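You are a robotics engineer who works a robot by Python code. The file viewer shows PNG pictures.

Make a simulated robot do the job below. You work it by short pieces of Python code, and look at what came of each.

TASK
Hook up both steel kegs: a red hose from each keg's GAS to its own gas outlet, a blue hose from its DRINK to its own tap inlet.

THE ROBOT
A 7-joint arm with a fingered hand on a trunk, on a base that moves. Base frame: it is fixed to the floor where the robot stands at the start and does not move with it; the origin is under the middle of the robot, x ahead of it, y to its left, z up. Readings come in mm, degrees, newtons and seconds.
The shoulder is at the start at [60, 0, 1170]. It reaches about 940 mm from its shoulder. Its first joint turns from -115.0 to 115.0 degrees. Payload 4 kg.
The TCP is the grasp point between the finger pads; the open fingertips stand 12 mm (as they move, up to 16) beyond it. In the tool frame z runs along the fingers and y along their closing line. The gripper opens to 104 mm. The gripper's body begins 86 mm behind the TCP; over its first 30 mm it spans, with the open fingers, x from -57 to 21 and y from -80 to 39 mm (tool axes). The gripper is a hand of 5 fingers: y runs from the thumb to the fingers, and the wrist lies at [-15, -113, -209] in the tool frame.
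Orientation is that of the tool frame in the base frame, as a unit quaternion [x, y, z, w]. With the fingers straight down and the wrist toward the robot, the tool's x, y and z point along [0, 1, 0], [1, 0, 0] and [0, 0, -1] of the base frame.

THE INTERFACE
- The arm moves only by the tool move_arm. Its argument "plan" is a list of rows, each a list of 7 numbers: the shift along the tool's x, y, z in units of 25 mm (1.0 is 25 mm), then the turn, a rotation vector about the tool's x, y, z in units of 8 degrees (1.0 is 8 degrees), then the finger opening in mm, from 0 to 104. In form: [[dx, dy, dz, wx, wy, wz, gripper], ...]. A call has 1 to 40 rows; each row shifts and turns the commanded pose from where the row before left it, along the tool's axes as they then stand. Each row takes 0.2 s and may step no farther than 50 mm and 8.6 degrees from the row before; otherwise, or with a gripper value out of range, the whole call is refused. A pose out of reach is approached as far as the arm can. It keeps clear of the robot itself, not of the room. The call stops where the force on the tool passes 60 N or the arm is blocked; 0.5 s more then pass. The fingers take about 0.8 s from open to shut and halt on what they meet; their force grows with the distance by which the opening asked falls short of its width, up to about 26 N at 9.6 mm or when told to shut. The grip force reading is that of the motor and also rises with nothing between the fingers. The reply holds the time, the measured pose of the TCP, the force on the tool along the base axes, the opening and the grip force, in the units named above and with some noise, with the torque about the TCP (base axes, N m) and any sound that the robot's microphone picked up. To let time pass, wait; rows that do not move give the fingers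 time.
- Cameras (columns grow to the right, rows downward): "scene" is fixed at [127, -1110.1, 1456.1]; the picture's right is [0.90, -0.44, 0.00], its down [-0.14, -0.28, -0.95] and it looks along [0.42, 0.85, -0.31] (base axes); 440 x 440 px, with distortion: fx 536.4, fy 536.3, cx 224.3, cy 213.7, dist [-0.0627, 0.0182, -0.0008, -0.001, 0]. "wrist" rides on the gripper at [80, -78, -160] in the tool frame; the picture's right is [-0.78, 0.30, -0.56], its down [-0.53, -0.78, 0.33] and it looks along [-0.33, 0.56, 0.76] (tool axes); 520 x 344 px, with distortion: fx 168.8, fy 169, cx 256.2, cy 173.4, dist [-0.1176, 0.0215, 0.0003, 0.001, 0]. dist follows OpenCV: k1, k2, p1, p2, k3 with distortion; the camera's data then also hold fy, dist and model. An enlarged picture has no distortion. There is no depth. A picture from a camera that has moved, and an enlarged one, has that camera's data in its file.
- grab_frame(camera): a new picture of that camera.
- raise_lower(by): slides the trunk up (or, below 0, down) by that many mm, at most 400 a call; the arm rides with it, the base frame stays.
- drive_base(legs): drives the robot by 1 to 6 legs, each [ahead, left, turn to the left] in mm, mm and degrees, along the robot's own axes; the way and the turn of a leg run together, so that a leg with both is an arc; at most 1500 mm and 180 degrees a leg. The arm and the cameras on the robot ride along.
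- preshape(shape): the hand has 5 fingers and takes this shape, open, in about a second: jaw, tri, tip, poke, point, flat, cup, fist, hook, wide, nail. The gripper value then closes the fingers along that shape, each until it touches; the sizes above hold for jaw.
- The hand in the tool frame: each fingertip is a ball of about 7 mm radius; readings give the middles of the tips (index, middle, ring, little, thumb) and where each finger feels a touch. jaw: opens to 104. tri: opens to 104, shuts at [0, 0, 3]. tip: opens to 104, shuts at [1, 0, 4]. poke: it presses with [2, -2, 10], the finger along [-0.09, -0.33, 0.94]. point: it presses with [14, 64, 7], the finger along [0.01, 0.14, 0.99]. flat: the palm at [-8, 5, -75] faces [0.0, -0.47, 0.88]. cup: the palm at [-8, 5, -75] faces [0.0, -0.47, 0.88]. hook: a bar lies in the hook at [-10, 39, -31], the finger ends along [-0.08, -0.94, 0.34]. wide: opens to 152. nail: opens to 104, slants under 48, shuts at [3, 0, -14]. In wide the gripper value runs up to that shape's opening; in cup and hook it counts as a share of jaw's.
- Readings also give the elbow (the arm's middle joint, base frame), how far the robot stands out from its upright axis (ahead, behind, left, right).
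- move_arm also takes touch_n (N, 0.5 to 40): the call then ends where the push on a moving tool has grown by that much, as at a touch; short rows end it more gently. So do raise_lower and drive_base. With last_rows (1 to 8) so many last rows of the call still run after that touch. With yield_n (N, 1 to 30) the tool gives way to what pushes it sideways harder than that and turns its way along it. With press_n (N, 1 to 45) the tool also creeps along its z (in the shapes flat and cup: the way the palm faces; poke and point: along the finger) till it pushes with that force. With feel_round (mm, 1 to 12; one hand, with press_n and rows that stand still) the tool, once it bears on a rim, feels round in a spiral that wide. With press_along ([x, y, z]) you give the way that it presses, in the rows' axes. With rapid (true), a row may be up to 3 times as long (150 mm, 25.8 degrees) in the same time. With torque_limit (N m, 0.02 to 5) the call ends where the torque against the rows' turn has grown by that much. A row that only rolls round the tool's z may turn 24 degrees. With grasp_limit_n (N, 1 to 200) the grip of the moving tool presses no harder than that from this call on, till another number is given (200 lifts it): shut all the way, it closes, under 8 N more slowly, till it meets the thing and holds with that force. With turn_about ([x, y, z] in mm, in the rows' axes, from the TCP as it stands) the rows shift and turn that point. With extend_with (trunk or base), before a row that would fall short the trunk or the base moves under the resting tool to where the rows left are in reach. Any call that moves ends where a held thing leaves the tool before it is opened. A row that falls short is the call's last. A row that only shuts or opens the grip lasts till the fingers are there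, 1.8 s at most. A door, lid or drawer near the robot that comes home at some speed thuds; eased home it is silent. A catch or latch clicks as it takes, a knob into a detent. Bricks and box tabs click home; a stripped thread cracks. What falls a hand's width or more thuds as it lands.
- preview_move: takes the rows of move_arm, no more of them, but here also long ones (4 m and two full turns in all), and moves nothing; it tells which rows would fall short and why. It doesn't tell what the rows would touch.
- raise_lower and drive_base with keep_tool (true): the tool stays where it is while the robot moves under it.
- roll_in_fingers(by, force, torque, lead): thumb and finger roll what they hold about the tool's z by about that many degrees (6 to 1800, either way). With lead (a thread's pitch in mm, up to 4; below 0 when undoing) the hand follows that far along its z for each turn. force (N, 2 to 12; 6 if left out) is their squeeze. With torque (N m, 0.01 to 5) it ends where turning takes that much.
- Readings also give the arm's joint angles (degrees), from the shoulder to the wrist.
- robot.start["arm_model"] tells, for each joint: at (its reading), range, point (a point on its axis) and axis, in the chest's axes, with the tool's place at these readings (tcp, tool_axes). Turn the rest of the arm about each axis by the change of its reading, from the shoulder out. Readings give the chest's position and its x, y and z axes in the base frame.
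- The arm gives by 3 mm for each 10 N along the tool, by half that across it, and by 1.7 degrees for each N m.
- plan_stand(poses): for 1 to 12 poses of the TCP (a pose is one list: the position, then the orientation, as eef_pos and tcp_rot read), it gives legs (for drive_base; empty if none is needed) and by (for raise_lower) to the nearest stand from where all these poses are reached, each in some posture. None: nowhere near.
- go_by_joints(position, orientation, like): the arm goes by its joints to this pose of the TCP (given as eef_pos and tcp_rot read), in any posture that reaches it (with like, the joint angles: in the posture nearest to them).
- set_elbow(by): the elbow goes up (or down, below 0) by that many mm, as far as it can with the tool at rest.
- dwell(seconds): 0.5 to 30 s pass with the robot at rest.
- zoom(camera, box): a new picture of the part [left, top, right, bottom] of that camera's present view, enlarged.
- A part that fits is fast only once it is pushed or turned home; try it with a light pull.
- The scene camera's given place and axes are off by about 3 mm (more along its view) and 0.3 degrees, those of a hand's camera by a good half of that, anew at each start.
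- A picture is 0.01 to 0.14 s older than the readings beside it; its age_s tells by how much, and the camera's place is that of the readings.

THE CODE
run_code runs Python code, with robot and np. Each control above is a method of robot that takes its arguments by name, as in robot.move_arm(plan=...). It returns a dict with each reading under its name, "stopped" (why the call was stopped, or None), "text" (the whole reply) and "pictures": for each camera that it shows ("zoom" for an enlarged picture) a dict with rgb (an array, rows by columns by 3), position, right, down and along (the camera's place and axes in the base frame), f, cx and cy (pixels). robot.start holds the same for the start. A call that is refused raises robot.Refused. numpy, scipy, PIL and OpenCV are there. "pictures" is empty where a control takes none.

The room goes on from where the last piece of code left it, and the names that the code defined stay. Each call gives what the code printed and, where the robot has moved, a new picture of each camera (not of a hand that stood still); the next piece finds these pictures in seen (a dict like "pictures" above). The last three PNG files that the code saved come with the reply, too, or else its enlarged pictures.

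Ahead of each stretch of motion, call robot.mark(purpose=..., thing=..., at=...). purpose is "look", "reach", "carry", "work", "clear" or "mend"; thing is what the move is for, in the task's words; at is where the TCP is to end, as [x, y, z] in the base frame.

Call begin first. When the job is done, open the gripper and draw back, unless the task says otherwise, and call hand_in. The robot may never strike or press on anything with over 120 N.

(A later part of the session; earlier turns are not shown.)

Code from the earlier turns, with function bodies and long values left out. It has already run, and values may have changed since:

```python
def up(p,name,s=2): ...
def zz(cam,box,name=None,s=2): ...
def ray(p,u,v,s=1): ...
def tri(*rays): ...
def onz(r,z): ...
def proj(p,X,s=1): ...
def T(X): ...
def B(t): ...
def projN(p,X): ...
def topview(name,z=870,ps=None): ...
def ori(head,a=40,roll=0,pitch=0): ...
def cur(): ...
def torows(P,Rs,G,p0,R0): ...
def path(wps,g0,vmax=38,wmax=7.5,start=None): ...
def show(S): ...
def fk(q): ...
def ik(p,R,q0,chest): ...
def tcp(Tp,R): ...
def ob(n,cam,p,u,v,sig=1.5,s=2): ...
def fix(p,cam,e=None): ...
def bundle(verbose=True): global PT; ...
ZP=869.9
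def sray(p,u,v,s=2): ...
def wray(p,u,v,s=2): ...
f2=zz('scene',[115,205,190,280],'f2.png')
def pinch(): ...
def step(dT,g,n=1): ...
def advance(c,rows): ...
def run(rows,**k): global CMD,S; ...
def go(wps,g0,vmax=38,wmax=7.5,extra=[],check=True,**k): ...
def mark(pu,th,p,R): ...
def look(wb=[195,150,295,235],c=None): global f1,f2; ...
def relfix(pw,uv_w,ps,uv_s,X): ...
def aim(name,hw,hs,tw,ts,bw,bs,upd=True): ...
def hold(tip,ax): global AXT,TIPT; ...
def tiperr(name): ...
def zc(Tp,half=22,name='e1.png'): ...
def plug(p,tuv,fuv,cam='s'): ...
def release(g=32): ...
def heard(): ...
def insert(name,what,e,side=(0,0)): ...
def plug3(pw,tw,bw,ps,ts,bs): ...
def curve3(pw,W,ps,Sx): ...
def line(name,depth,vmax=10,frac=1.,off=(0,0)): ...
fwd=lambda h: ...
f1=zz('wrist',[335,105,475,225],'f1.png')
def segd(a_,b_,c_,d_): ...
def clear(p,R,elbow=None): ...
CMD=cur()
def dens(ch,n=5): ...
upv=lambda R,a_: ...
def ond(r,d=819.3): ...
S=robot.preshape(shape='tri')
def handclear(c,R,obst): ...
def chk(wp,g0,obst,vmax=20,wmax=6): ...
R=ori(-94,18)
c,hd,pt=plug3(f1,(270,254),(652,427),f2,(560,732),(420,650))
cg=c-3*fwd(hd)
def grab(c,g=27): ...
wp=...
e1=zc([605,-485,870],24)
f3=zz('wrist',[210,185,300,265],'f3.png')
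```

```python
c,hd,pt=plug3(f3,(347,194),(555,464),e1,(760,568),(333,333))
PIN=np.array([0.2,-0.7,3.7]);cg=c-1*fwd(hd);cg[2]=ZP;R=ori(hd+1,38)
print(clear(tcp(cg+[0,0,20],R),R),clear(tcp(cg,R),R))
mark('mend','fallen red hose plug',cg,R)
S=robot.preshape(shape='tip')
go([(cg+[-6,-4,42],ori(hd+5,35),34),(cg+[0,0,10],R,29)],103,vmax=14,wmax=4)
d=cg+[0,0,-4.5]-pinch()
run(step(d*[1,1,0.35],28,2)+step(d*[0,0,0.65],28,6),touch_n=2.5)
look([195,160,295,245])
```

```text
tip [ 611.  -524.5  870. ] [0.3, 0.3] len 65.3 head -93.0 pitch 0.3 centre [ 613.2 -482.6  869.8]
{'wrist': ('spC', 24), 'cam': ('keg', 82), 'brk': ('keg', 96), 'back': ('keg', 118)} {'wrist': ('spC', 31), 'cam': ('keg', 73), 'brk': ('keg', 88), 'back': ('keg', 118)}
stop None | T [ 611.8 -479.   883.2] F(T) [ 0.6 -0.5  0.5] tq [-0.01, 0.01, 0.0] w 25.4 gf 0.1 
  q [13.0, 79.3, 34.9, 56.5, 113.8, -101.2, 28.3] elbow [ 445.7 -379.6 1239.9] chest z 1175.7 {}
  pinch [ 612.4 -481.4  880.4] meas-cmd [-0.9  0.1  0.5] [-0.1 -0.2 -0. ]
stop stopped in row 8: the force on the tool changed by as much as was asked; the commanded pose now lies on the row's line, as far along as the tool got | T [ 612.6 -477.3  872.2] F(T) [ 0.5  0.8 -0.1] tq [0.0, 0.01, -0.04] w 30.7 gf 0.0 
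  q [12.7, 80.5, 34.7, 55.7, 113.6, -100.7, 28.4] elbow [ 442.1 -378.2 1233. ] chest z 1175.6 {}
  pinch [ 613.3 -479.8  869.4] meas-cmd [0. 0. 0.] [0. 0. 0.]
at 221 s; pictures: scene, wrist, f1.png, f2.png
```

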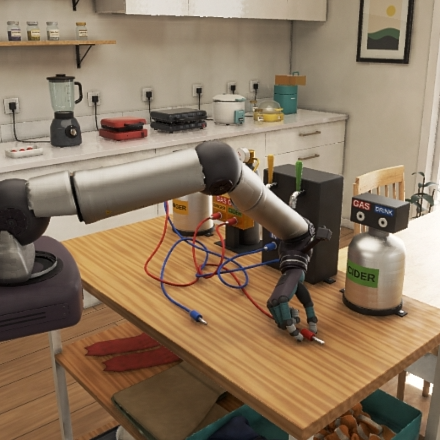

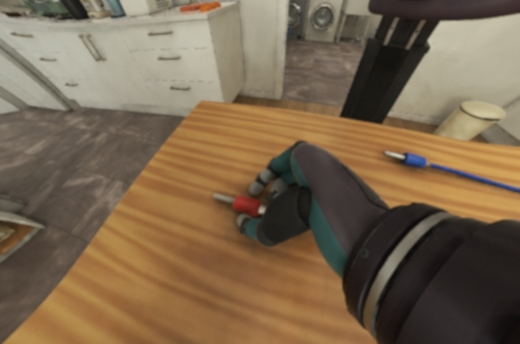

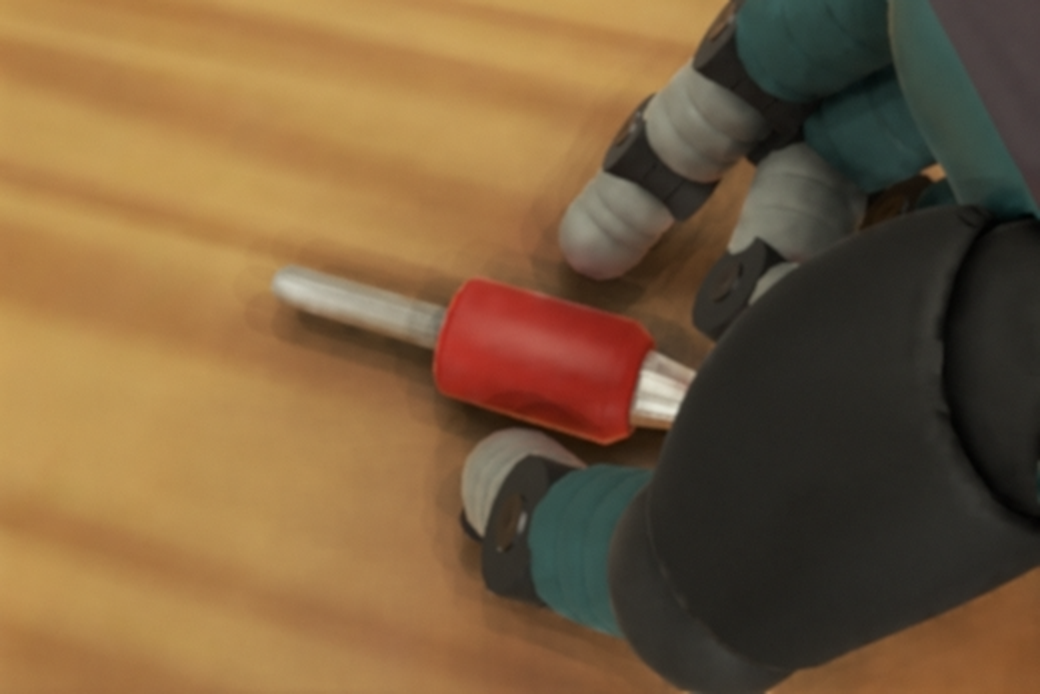

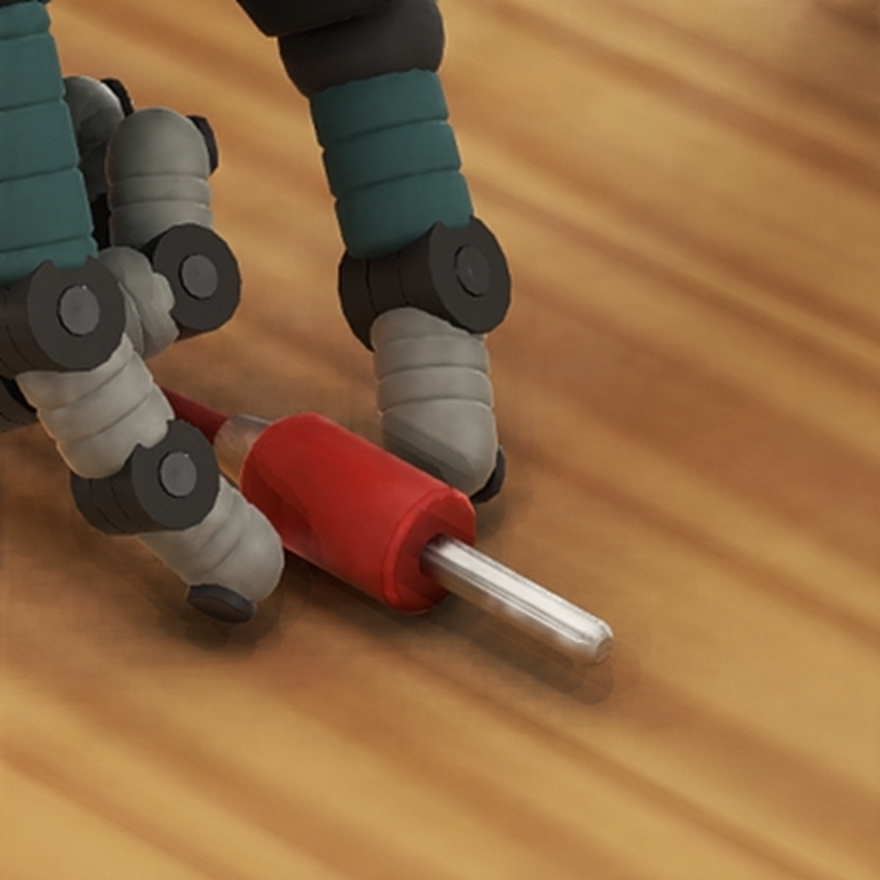

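```python
import inspect
print(S.keys() if hasattr(S,'keys') else S)
print(pinch(), c, hd, cg)
```

```text
dict_keys(['stopped', 'text', 'clock', 'eef_pos', 'tcp_rot', 'force', 'torque', 'gripper_width', 'gripper_force', 'shape', 'fingertips', 'joint angles', 'elbow', "joints allow a turn about the tool's z of", 'trunk travel left (down, up)', 'robot x, y, heading', 'stands out', 'chest position', 'chest axes', 'stopped in row 8', 'pictures'])
[ 613.3 -479.8  869.4] [ 613.2 -482.6  869.8] -93.02740774407816 [ 613.3 -481.6  869.9]
at 221 s; pictures: none, as the robot has not moved
```

```python
print(S['text'])
f1=zz('wrist',[195,150,295,235],'f1.png')
e1=zc(c,28,'e1.png')
e2=zz('scene',[0,0,440,440],'e2.png')
```

```text
clock: 221.1
eef_pos: [715.3, -302.5, 872.2]
tcp_rot: [0.74, -0.589, 0.255, 0.202]
force: [0.3, 0.9, -0.1]
torque: [0.0, 0.01, -0.04]
gripper_width: 30.7
gripper_force: 0.0
shape: tip
fingertips: [[-0.2, 19.8, 3.6], [-9.1, -3.4, -46.7], [-25.6, -7.2, -55.3], [-36.5, -7.7, -62.4], [-0.1, -22.3, 3.5]]
joint angles: [12.7, 80.5, 34.7, 55.7, 113.6, -100.7, 28.4]
elbow: [524.9, -250.9, 1233.0]
joints allow a turn about the tool's z of: [130.0, -360.0]
trunk travel left (down, up): [-755.0, 235.0]
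robot x, y, heading: [131.7, -181.3, 0.4]
stands out: [729.0, 276.0, 276.0, 276.0]
chest position: [133.8, -176.5, 1175.6]
chest axes: [[1.0, 0.0052, -0.0022], [-0.0052, 1.0, -0.0004], [0.0022, 0.0004, 1.0]]
stopped in row 8: the force on the tool changed by as much as was asked; the commanded pose now lies on the row's line, as far along as the tool got
at 221 s; pictures: f1.png, e1.png, e2.png
```

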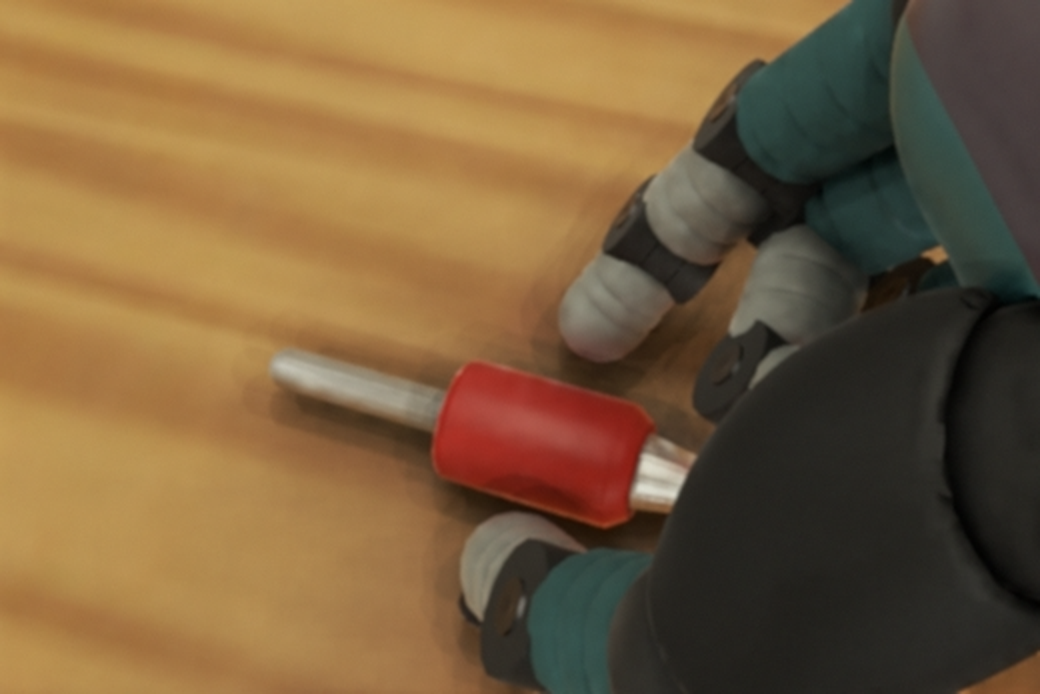

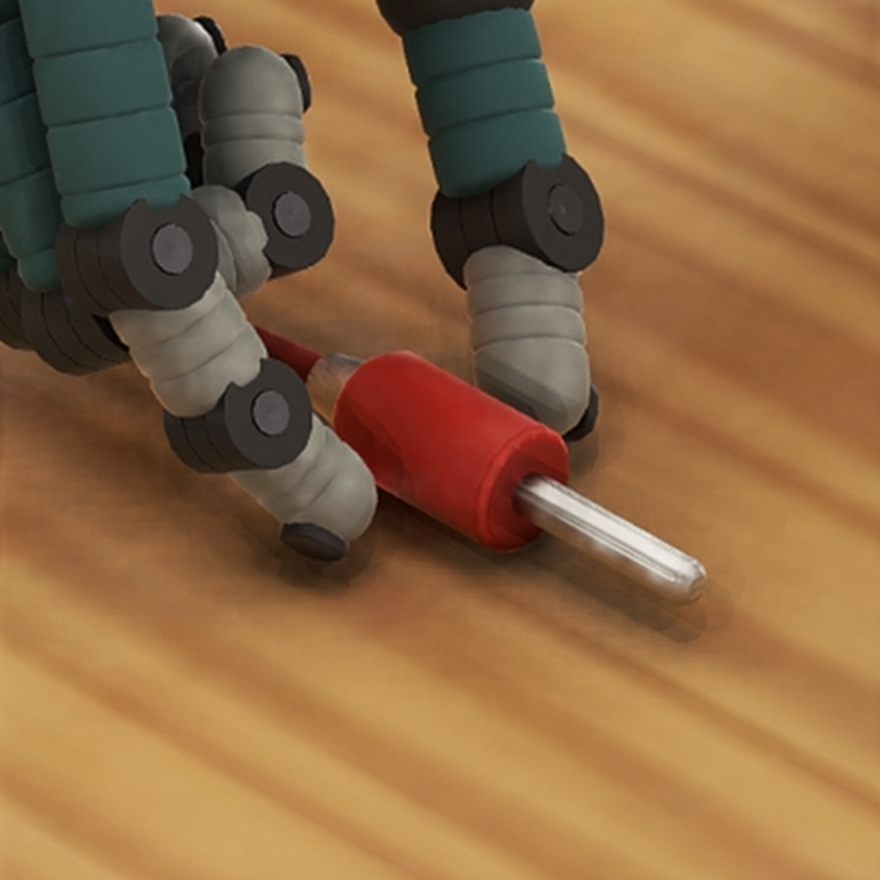

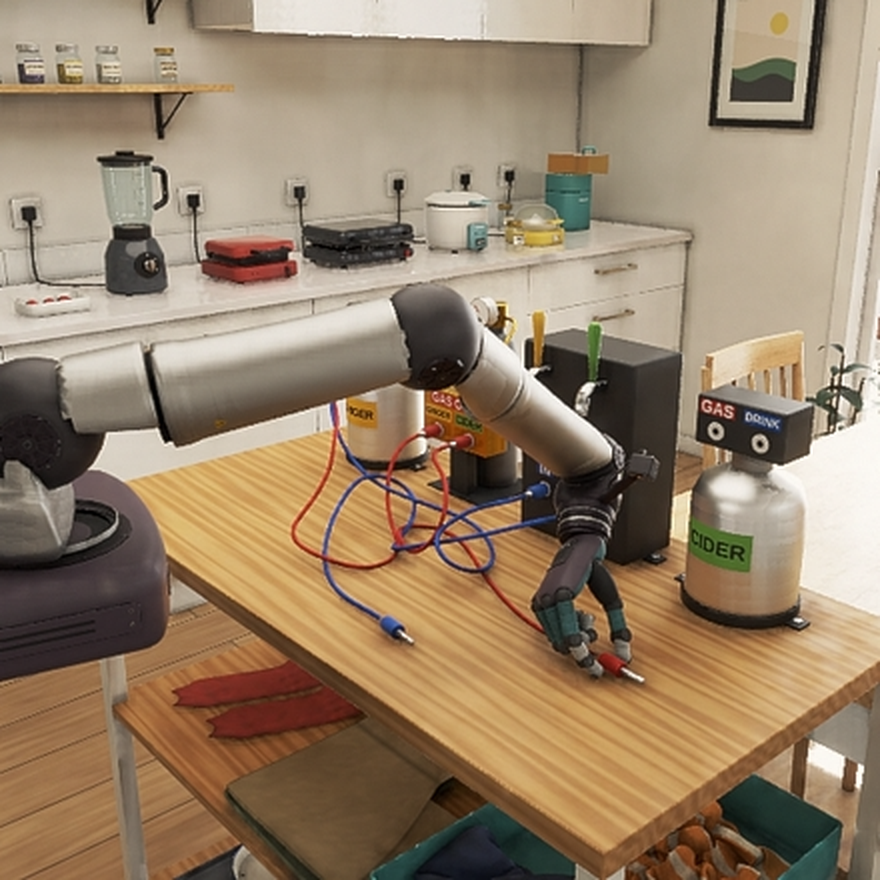

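```python
R=CMD[1]
mark('reach','red hose plug for the cider keg GAS',np.array([613.2,-482,869]),R)
rows=step([0,-1.0,-0.3],24)+step([0,-1.0,-0.2],20)+[[0,0,0,0,0,0,15],[0,0,0,0,0,0,0],[0,0,0,0,0,0,0]]
run(rows,grasp_limit_n=200)
print(S['text'])
f1=zz('wrist',[195,150,295,235],'f1.png')
e1=zc(c,28,'e1.png')
```

```text
stop None | T [ 613.5 -479.3  870.5] F(T) [0.3 0.4 2.1] tq [-0.01, 0.01, -0.01] w 15.9 gf 26.2 
  q [12.8, 80.7, 34.6, 55.4, 113.5, -100.6, 28.1] elbow [ 447.1 -380.6 1230.5] chest z 1175.7 {'touch': [[1.1, 9.1, 2.7], None, None, None, [0.1, -8.7, 3.0]]}
  pinch [ 614.2 -481.8  867.7] meas-cmd [ 0.9 -0.  -1.2] [-0.2  0.  -0.1]
clock: 223.0
eef_pos: [716.7, -304.2, 870.5]
tcp_rot: [0.739, -0.589, 0.256, 0.203]
force: [0.2, 0.5, 2.1]
mean force: [0.4, -0.02, 1.71]
torque: [-0.01, 0.01, -0.01]
gripper_width: 15.9
gripper_force: 26.2
shape: tip
fingertips: [[0.8, 12.6, 3.2], [-8.9, -2.2, -59.3], [-25.4, -6.3, -65.2], [-36.7, -6.2, -70.3], [0.1, -12.4, 1.9]]
touch: [[1.1, 9.1, 2.7], -, -, -, [0.1, -8.7, 3.0]]
joint angles: [12.8, 80.7, 34.6, 55.4, 113.5, -100.6, 28.1]
elbow: [530.4, -251.9, 1230.5]
joints allow a turn about the tool's z of: [130.0, -360.0]
trunk travel left (down, up): [-755.0, 235.0]
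robot x, y, heading: [131.6, -181.3, 0.4]
stands out: [730.0, 276.0, 276.0, 276.0]
chest position: [133.6, -176.4, 1175.7]
chest axes: [[1.0, 0.0052, -0.0021], [-0.0052, 1.0, -0.0005], [0.0021, 0.0005, 1.0]]
at 223 s; pictures: scene, wrist, f1.png, e1.png
```

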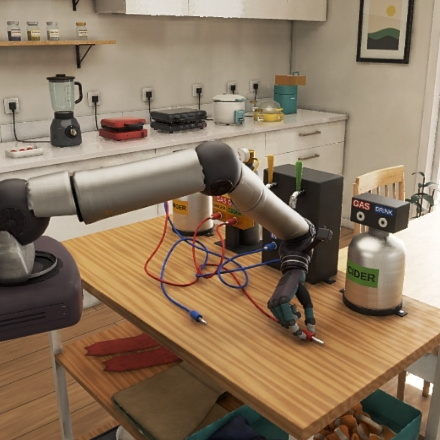

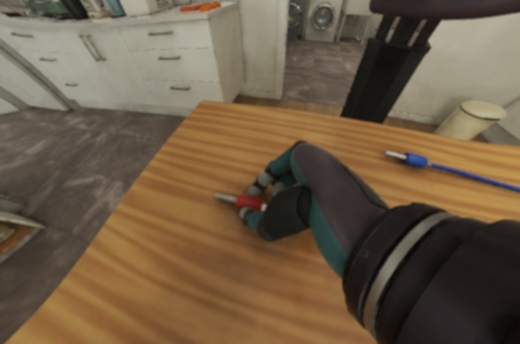

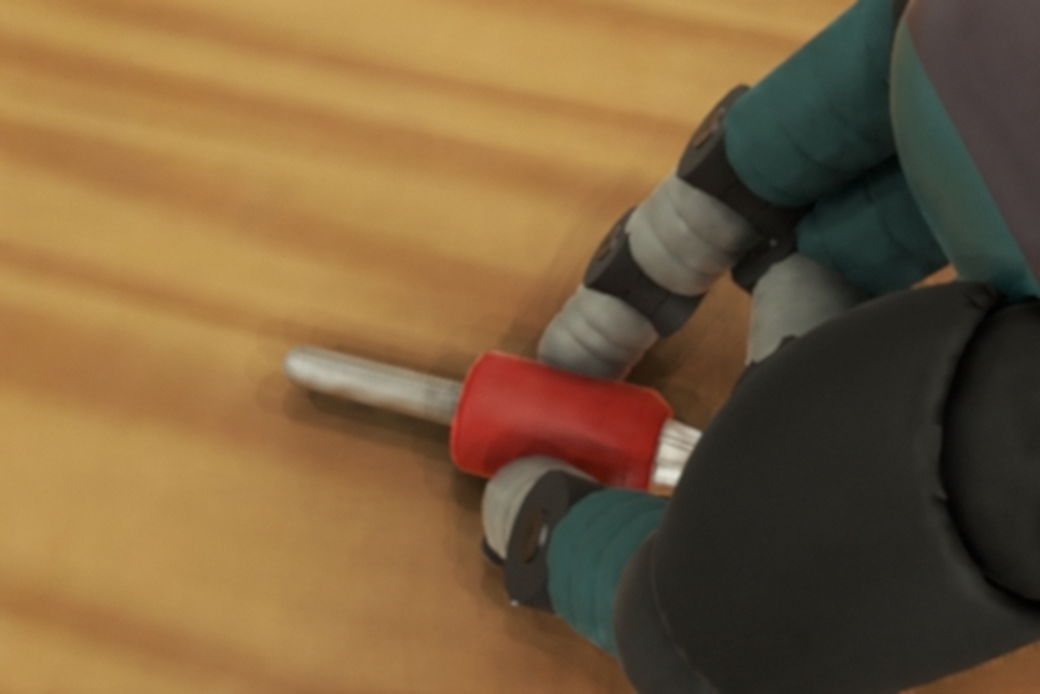

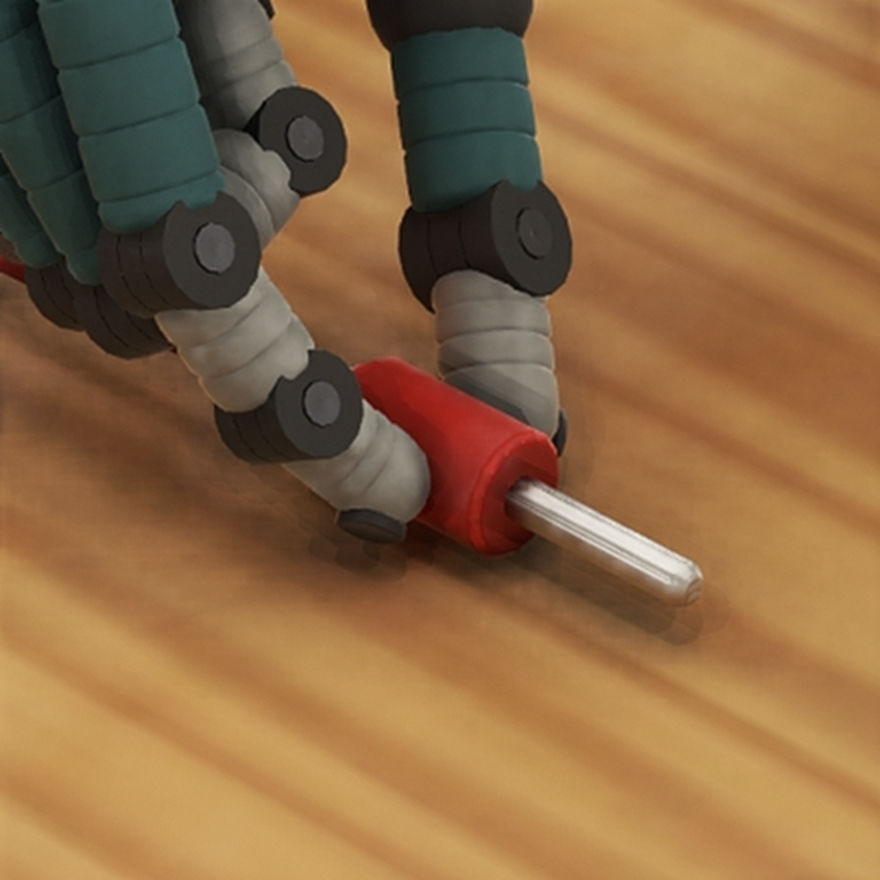

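```python
sock=T(PT['CkG']);print(sock)
p0=pinch()
Rf=ori(0,38,0,-4)
wps=[(p0+[-1,-4,16],ori(-90,38),0),(np.array([618,-505,935.]),ori(-70,38),0),(np.array([672,-495,1040.]),ori(-28,38,0,-2),0),(sock-[100,4,0],ori(-5,38,0,-4),0),(sock-[60,0,0],Rf,0)]
for p,R_,g in wps: print(p,clear(tcp(p,R_),R_))
rows=path([(tcp(p,R_),R_,g) for p,R_,g in wps],0,18,4.8,start=CMD)
print(len(rows));print(robot.preview_move(plan=rows)['text'])
topview('top.png')
```

```text
[ 816.3 -451.7 1077.1]
[ 613.2 -485.8  883.7] {'wrist': ('spC', 29), 'cam': ('keg', 80), 'brk': ('keg', 95), 'back': ('keg', 119)}
[ 618. -505.  935.] {'wrist': ('spC', 61), 'cam': ('head', 108), 'brk': ('head', 124), 'back': ('keg', 144)}
[ 672. -495. 1040.] {'wrist': ('spC', 146), 'cam': ('hC', 141), 'brk': ('hC', 157), 'back': ('keg', 173)}
[ 716.3 -455.7 1077.1] {'wrist': ('hC', 146), 'cam': ('hC', 126), 'brk': ('hC', 142), 'back': ('head', 131)}
[ 756.3 -451.7 1077.1] {'wrist': ('hC', 120), 'cam': ('hC', 107), 'brk': ('hC', 123), 'back': ('head', 91)}
23
every row is in reach
fingertips at the last pose, as now bent (base frame): [[851.0, -255.0, 1078.0], [806.0, -251.0, 1124.0], [789.0, -251.0, 1120.0], [776.0, -255.0, 1117.0], [843.0, -230.0, 1078.0]]
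at 223 s; pictures: scene, wrist, top.png
```

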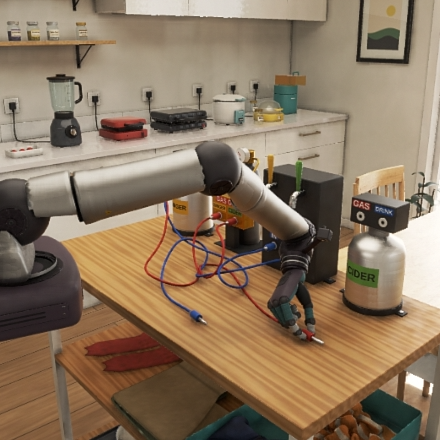

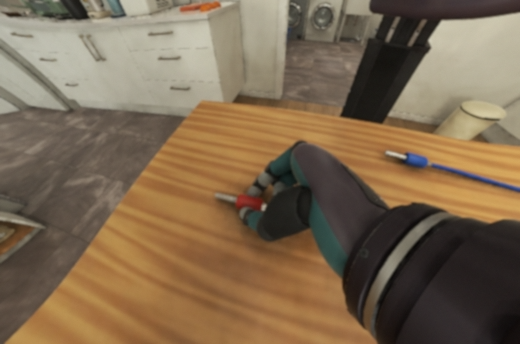

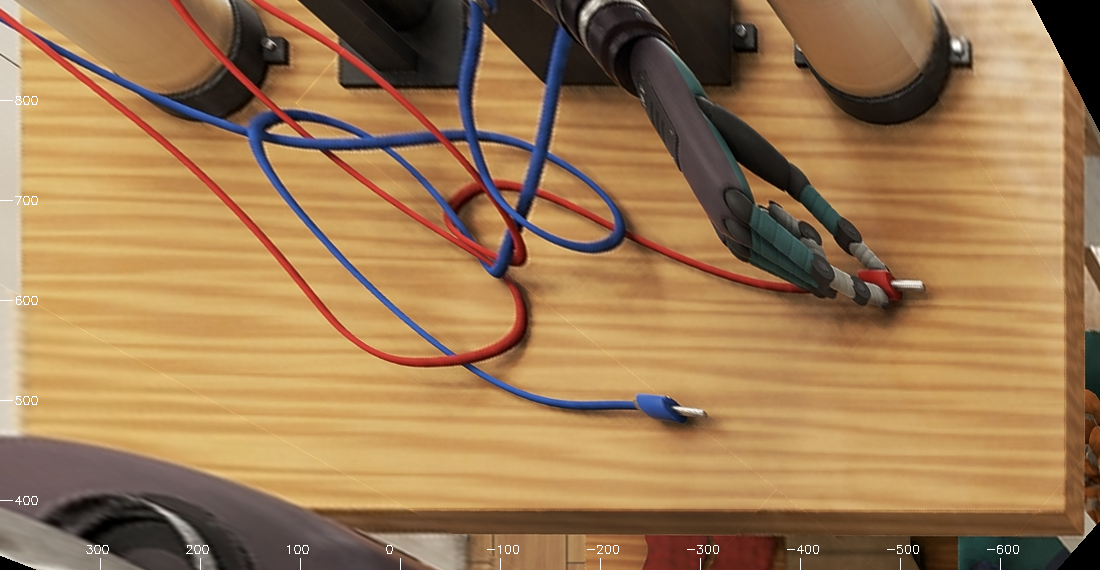

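```python
mark('carry','red hose plug to the cider keg GAS',sock-[60,0,0],Rf)
go([(p0+[-1,-4,16],ori(-90,38),0),(np.array([620,-520,940.]),ori(-72,38),0)],0,vmax=13,wmax=3.5)
print(S['fingertips'],S.get('touch'),S['force'])
look()
topview('top.png')
```

```text
stop None | T [ 619.2 -518.5  940.3] F(T) [-0.   0.7 -0.2] tq [-0.01, 0.0, -0.04] w 15.6 gf 25.5 
  q [18.6, 66.8, 34.5, 73.2, 103.8, -91.7, 17.3] elbow [ 405.9 -398.4 1314.2] chest z 1175.7 {'touch': [[1.0, 8.7, 3.3], None, None, None, [-0.3, -8.9, 3.2]]}
  pinch [ 620.6 -520.6  937.5] meas-cmd [ 0.6 -0.6 -2.5] [-0.1 -0.1  0.2]
[[0.7, 12.4, 3.5], [-8.9, -2.2, -59.3], [-25.2, -4.1, -66.1], [-36.7, -4.8, -70.9], [1.2, -13.2, 2.1]] [[1.0, 8.7, 3.3], None, None, None, [-0.3, -8.9, 3.2]] [-0.2, 0.7, -0.2]
at 226 s; pictures: scene, wrist, f1.png, f2.png, top.png
```

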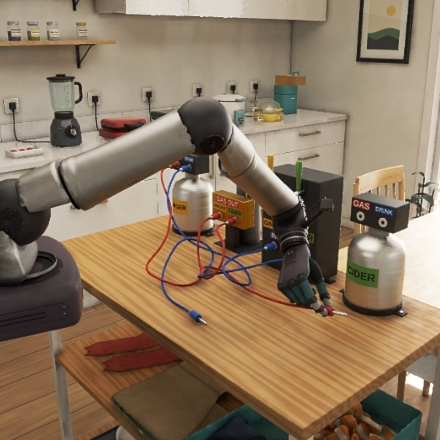

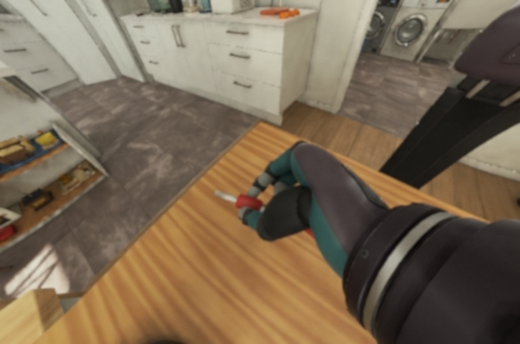

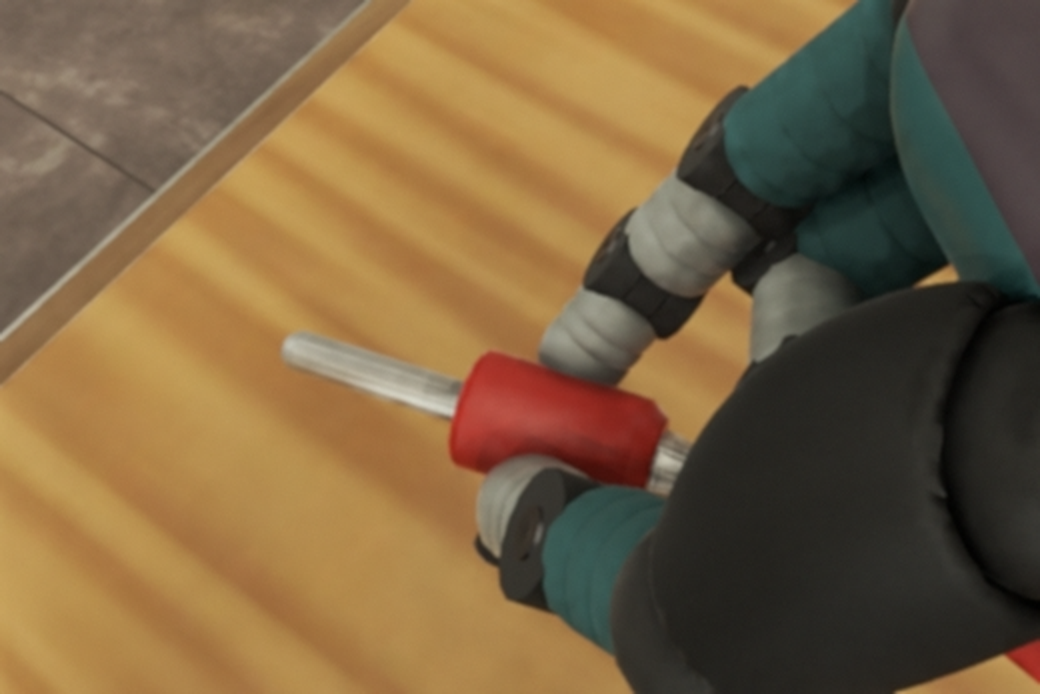

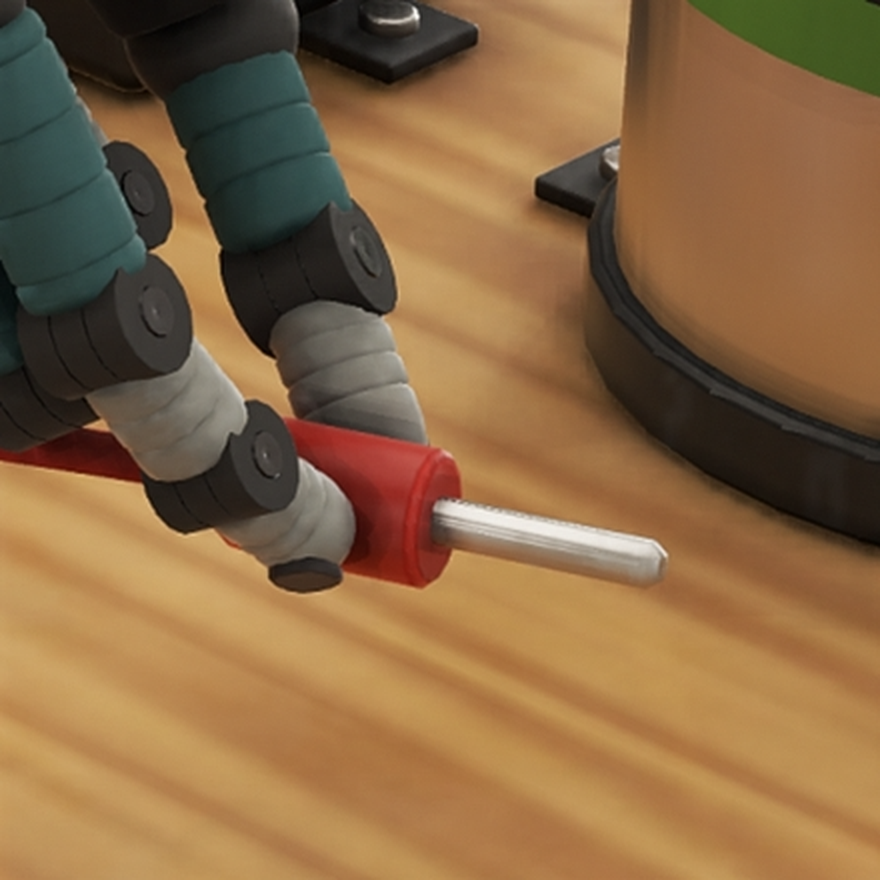

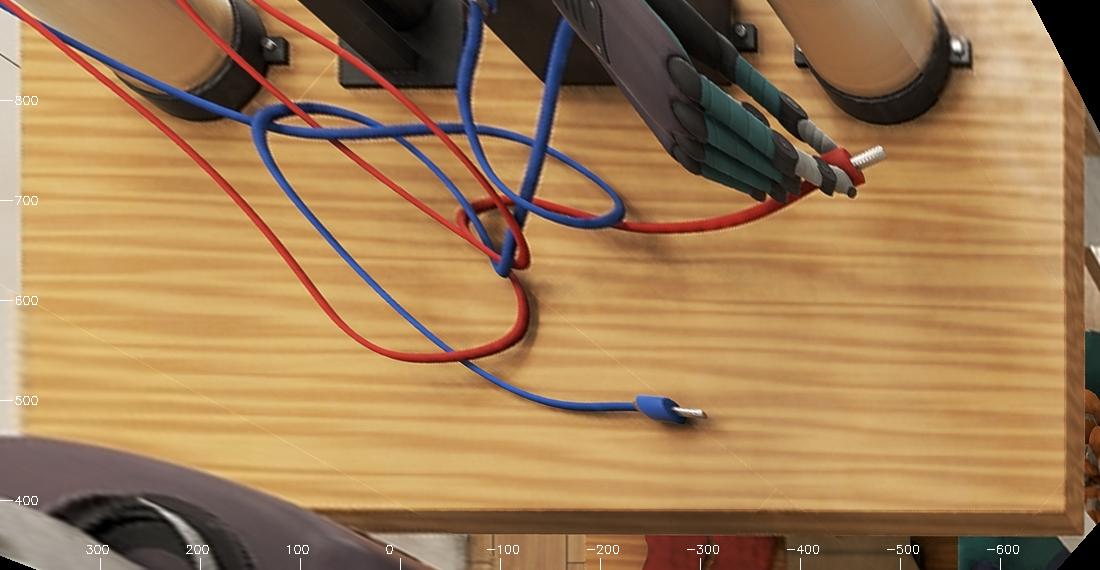

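```python
wps=[(np.array([650,-545,1015.]),ori(-58,38,0,4),0),(np.array([690,-505,1068.]),ori(-28,38,0,0),0),(sock-[95,6,0],ori(-6,38,0,-4),0),(sock-[60,0,0],Rf,0)]
for p,R_,g in wps: print(p,clear(tcp(p,R_),R_))
go(wps,0,vmax=15,wmax=4)
print(S['fingertips'],S.get('touch'),S['force'])
look()
topview('top.png')
```

```text
[ 650. -545. 1015.] {'wrist': ('spC', 93), 'cam': ('head', 131), 'brk': ('head', 147), 'back': ('head', 155)}
[ 690. -505. 1068.] {'wrist': ('hC', 142), 'cam': ('hC', 148), 'brk': ('hC', 162), 'back': ('head', 165)}
[ 721.3 -457.7 1077.1] {'wrist': ('hC', 141), 'cam': ('hC', 123), 'brk': ('hC', 139), 'back': ('head', 127)}
[ 756.3 -451.7 1077.1] {'wrist': ('hC', 120), 'cam': ('hC', 107), 'brk': ('hC', 123), 'back': ('head', 91)}
stop None | T [ 755.3 -453.1 1079.1] F(T) [-0.4  1.1 -0.7] tq [-0.01, -0.01, -0.06] w 14.9 gf 25.5 
  q [29.1, 46.6, 45.6, 87.8, 85.6, -52.9, -33.6] elbow [ 322.  -397.7 1412.7] chest z 1175.6 {'touch': [[2.3, 8.8, 3.5], None, None, None, [0.4, -8.6, 3.0]]}
  pinch [ 757.5 -452.4 1076.1] meas-cmd [ 1.2 -0.7 -1. ] [-0.   0.1 -0.2]
[[1.7, 12.2, 2.7], [-8.9, -2.2, -59.3], [-25.2, -4.1, -66.1], [-36.7, -4.8, -70.9], [1.2, -13.2, 2.1]] [[2.3, 8.8, 3.5], None, None, None, [0.4, -8.6, 3.0]] [-0.7, 0.9, -0.7]
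at 232 s; pictures: scene, wrist, f1.png, f2.png, top.png
```

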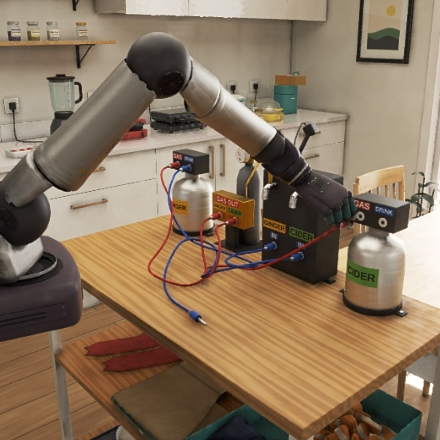

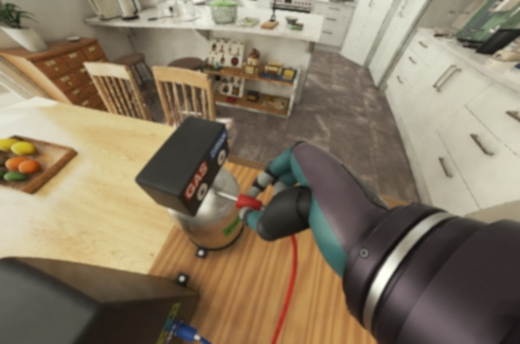

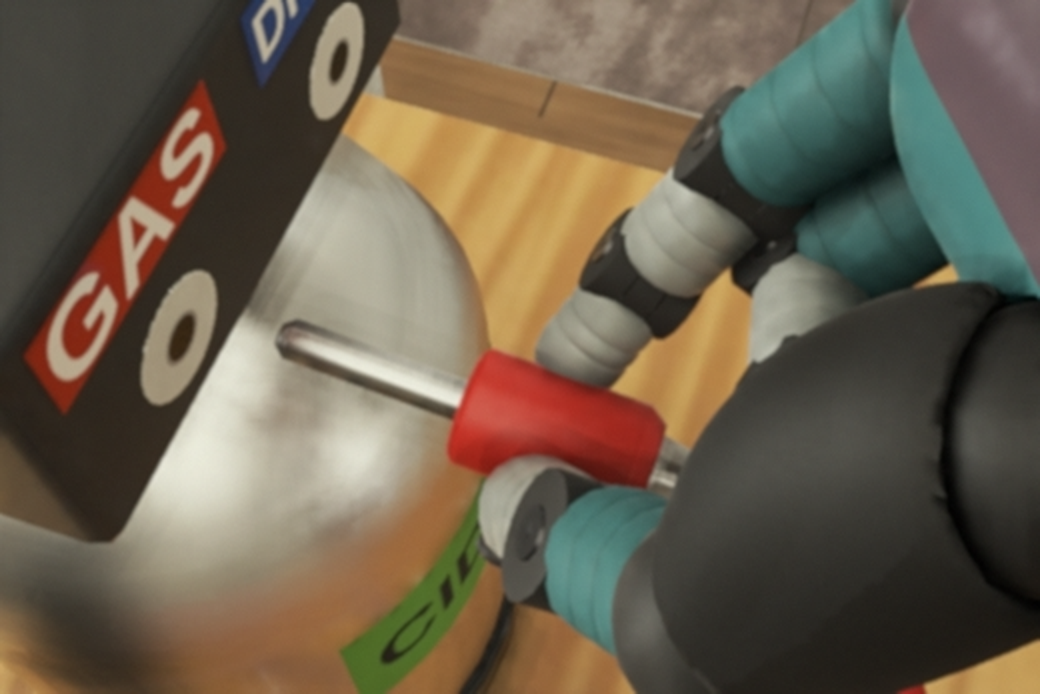

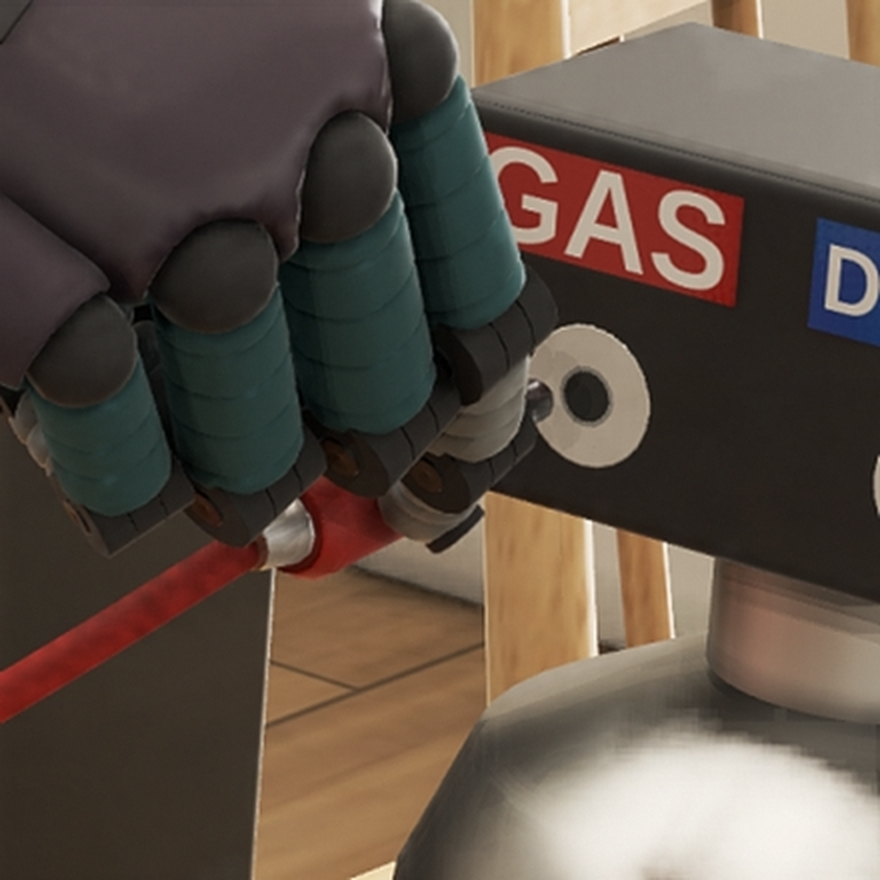

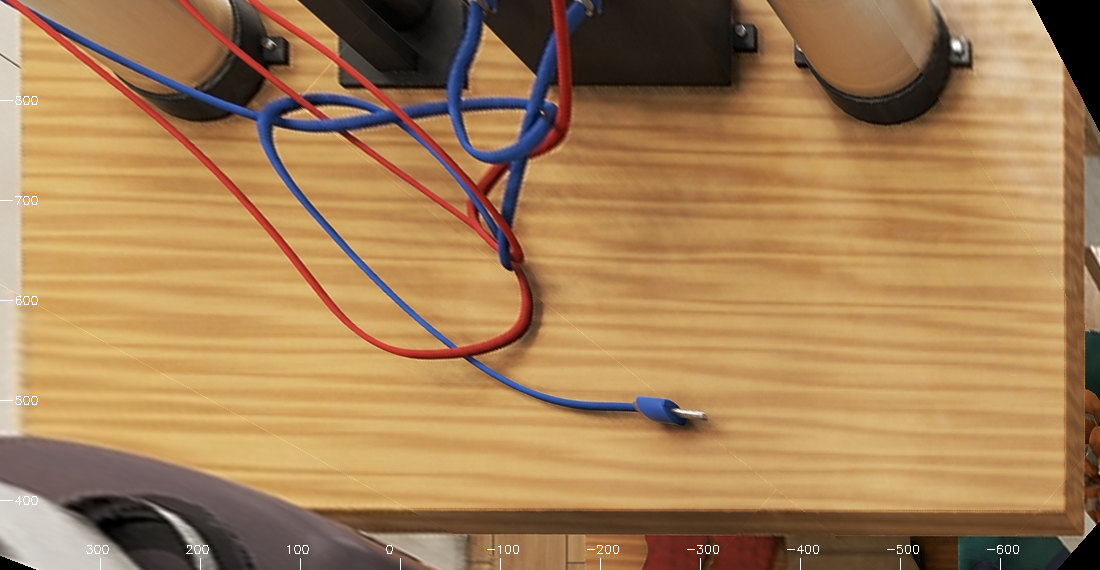

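```python
tip,ax=aim('CkG',(181,337),(587,397),(295,340),(532,404),(675,473),(262,549));hold(tip,ax)
print(T(PT['CkG']),T(PT['CkD']))
```

```text
err [-2.38, 2.25, 8.27, -0.07, 0.17, 0.04] [0.83, 1.09, -0.5, 0.03, 0.26, -0.01] rms 0.6655059317990908
hole [ 817.  -450.8 1076.6] tip [ 799.1 -453.8 1080.2] [0.1, 0.1] tip-hole [-17.9  -3.1   3.6] tip-pinch [41.6 -1.4  4.1] yaw -0.0 pitch 6.9
[ 817.  -450.8 1076.6] [ 816.8 -508.4 1077. ]
at 232 s; pictures: none, as the robot has not moved
```

```python
mark('carry','red hose plug to the cider keg GAS',T(PT['CkG'])-[47,0,0],CMD[1])
run(line('CkG',-5,frac=0.85))
print(S['fingertips'],S.get('touch'),S['force'],tiperr('CkG'))
look()
```

```text
stop None | T [ 768.8 -450.1 1080.6] F(T) [-0.3  0.5 -0.8] tq [-0.02, -0.05, -0.01] w 14.6 gf 25.9 
  q [26.3, 49.4, 46.4, 80.5, 91.8, -58.2, -44.5] elbow [ 338.  -395.7 1404. ] chest z 1175.6 {'touch': [[0.5, 9.2, 3.1], None, None, None, [1.6, -8.6, 3.3]]}
  pinch [ 770.7 -449.4 1077.4] meas-cmd [ 1.7 -0.8 -0.4] [-0.1 -0.1  0.1]
  tip-hole [-4.5  0.2  0.8] yaw 0.4 pitch 1.3
[[1.7, 12.3, 3.7], [-8.9, -2.2, -59.3], [-25.2, -4.1, -66.1], [-36.7, -4.8, -70.9], [1.2, -13.2, 2.1]] [[0.5, 9.2, 3.1], None, None, None, [1.6, -8.6, 3.3]] [-0.4, 0.4, -0.8] [-4.5  0.2  0.8]
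at 234 s; pictures: scene, wrist, f1.png, f2.png
```

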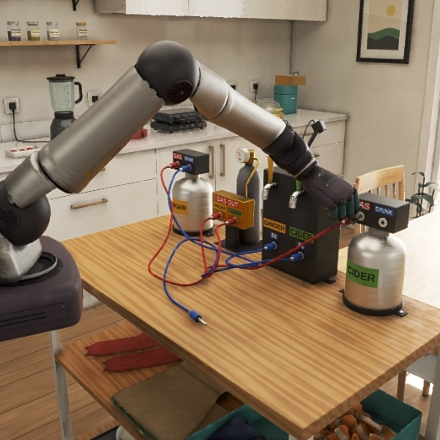

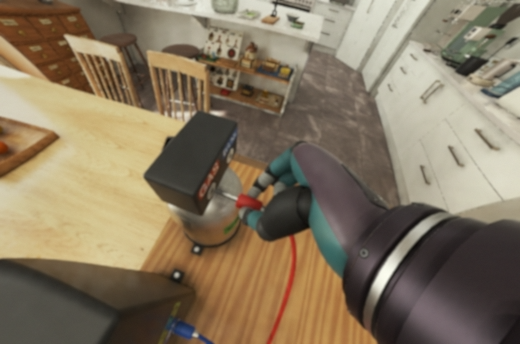

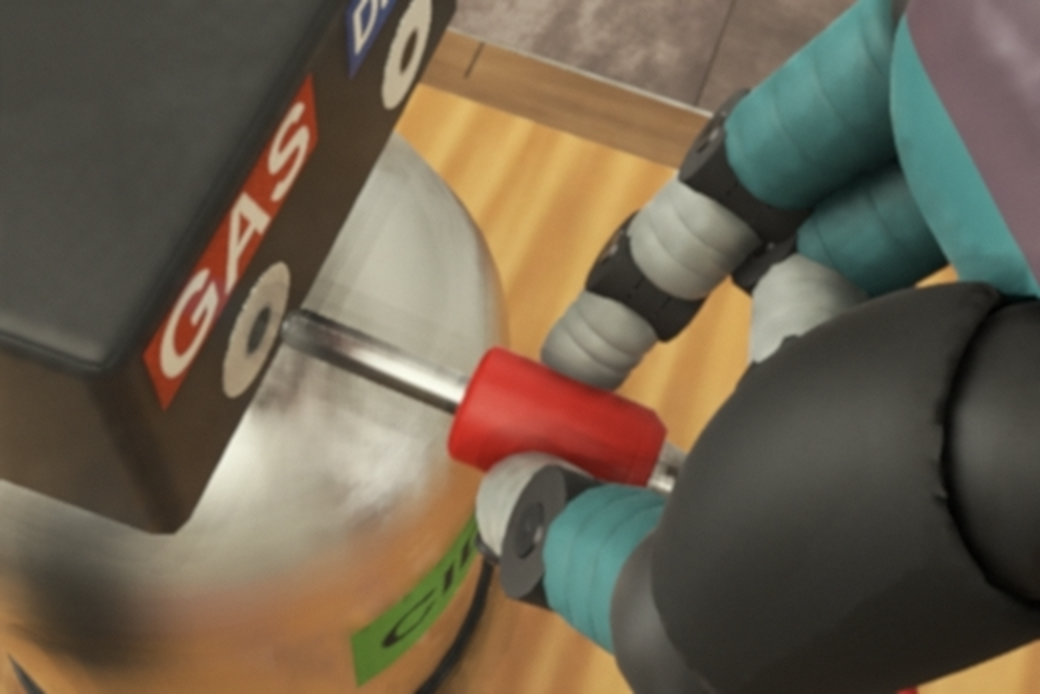

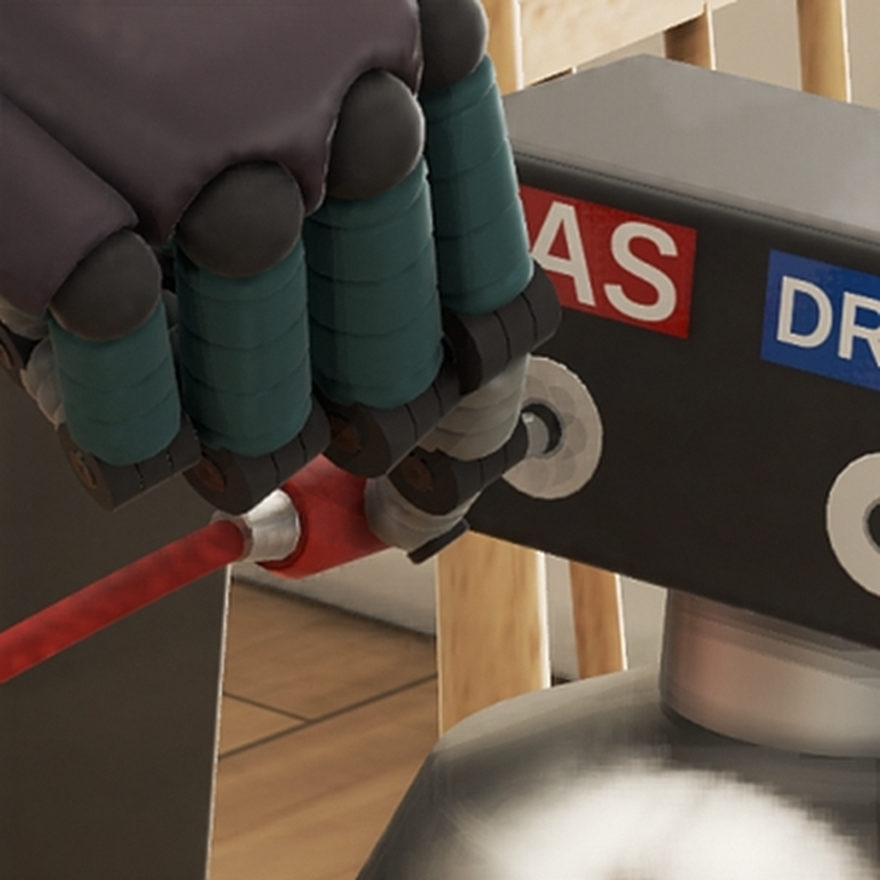

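```python
tip,ax=aim('CkG',(257,330),(541,429),(299,331),(528,436),(675,473),(240,538));hold(tip,ax)
```

```text
err [-2.44, 2.3, 8.38, -0.07, 0.18, 0.03] [0.83, 1.09, -0.5, 0.03, 0.26, -0.01] rms 0.6615639804106648
hole [ 817.  -450.9 1076.6] tip [ 811.1 -452.7 1077.2] [0.0, 0.0] tip-hole [-5.9 -1.8  0.6] tip-pinch [40.3 -3.3 -0.2] yaw -1.4 pitch 0.9
at 234 s; pictures: none, as the robot has not moved
```

```python
ok=insert('CkG','red plug into the cider keg GAS',np.array([-5.9,-1.4,0.5]))
print(ok,S['fingertips'],S.get('touch'),S['force'])
look(c=T(PT['CkG'])-[10,0,0])
```

```text
stop None | T [ 782.7 -449.4 1080.9] F(T) [-3.2  0.7 -0.5] tq [0.01, 0.0, -0.04] w 14.9 gf 26.0 
  q [24.4, 51.4, 46.1, 76.6, 92.2, -59.1, -46.4] elbow [ 350.8 -393.6 1395.8] chest z 1174.6 {'touch': [[0.6, 9.1, 3.2], None, None, None, [0.2, -8.2, 3.0]]}
  pinch [ 784.6 -448.7 1077.7] meas-cmd [-2.3 -1.4  0.4] [-0.1  0.  -0. ]
  tip-hole [ 7.9 -1.2  0.8] yaw -1.6 pitch 0.7
stop None | T [ 806.9 -450.4 1083.7] F(T) [-13.7   1.2   5.1] tq [-0.02, 0.08, -0.11] w 14.4 gf 26.1 
  q [21.3, 54.8, 45.8, 69.2, 92.9, -61.0, -49.9] elbow [ 370.  -386.  1376.6] chest z 1173.8 {'touch': [[-0.1, 7.8, 3.9], None, None, None, [-4.1, -6.9, 3.2]]}
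  pinch [ 808.8 -449.7 1080.5] meas-cmd [-7.1 -2.4  3.2] [-0.1  0.1 -0.5]
  tip-hole [32.2 -2.5  3.5] yaw -2.0 pitch 0.6
['heard: snap']
stop None | T [ 804.4 -451.6 1083. ] F(T) [ 0.8 -1.6  5.4] tq [-0.04, -0.02, 0.05] w 14.3 gf 25.6 
  q [22.1, 53.8, 45.8, 71.2, 92.4, -60.1, -48.9] elbow [ 364.8 -390.4 1380.7] chest z 1173.8 {'touch': [[-0.5, 8.2, 3.8], None, None, None, [-1.9, -8.0, 3.3]]}
  pinch [ 806.4 -450.9 1079.8] meas-cmd [ 0.6 -3.5  2.5] [-0.2 -0.2  0.1]
  tip-hole [29.7 -3.3  3. ] yaw -1.5 pitch 1.0
[]
True [[1.5, 10.6, 2.6], [-8.9, -2.2, -59.3], [-25.2, -4.1, -66.1], [-36.7, -4.8, -70.9], [-1.3, -12.2, 1.8]] [[-0.5, 8.2, 3.8], None, None, None, [-1.9, -8.0, 3.3]] [1.2, -1.3, 5.4]
at 239 s; pictures: scene, wrist, f1.png, f2.png
```

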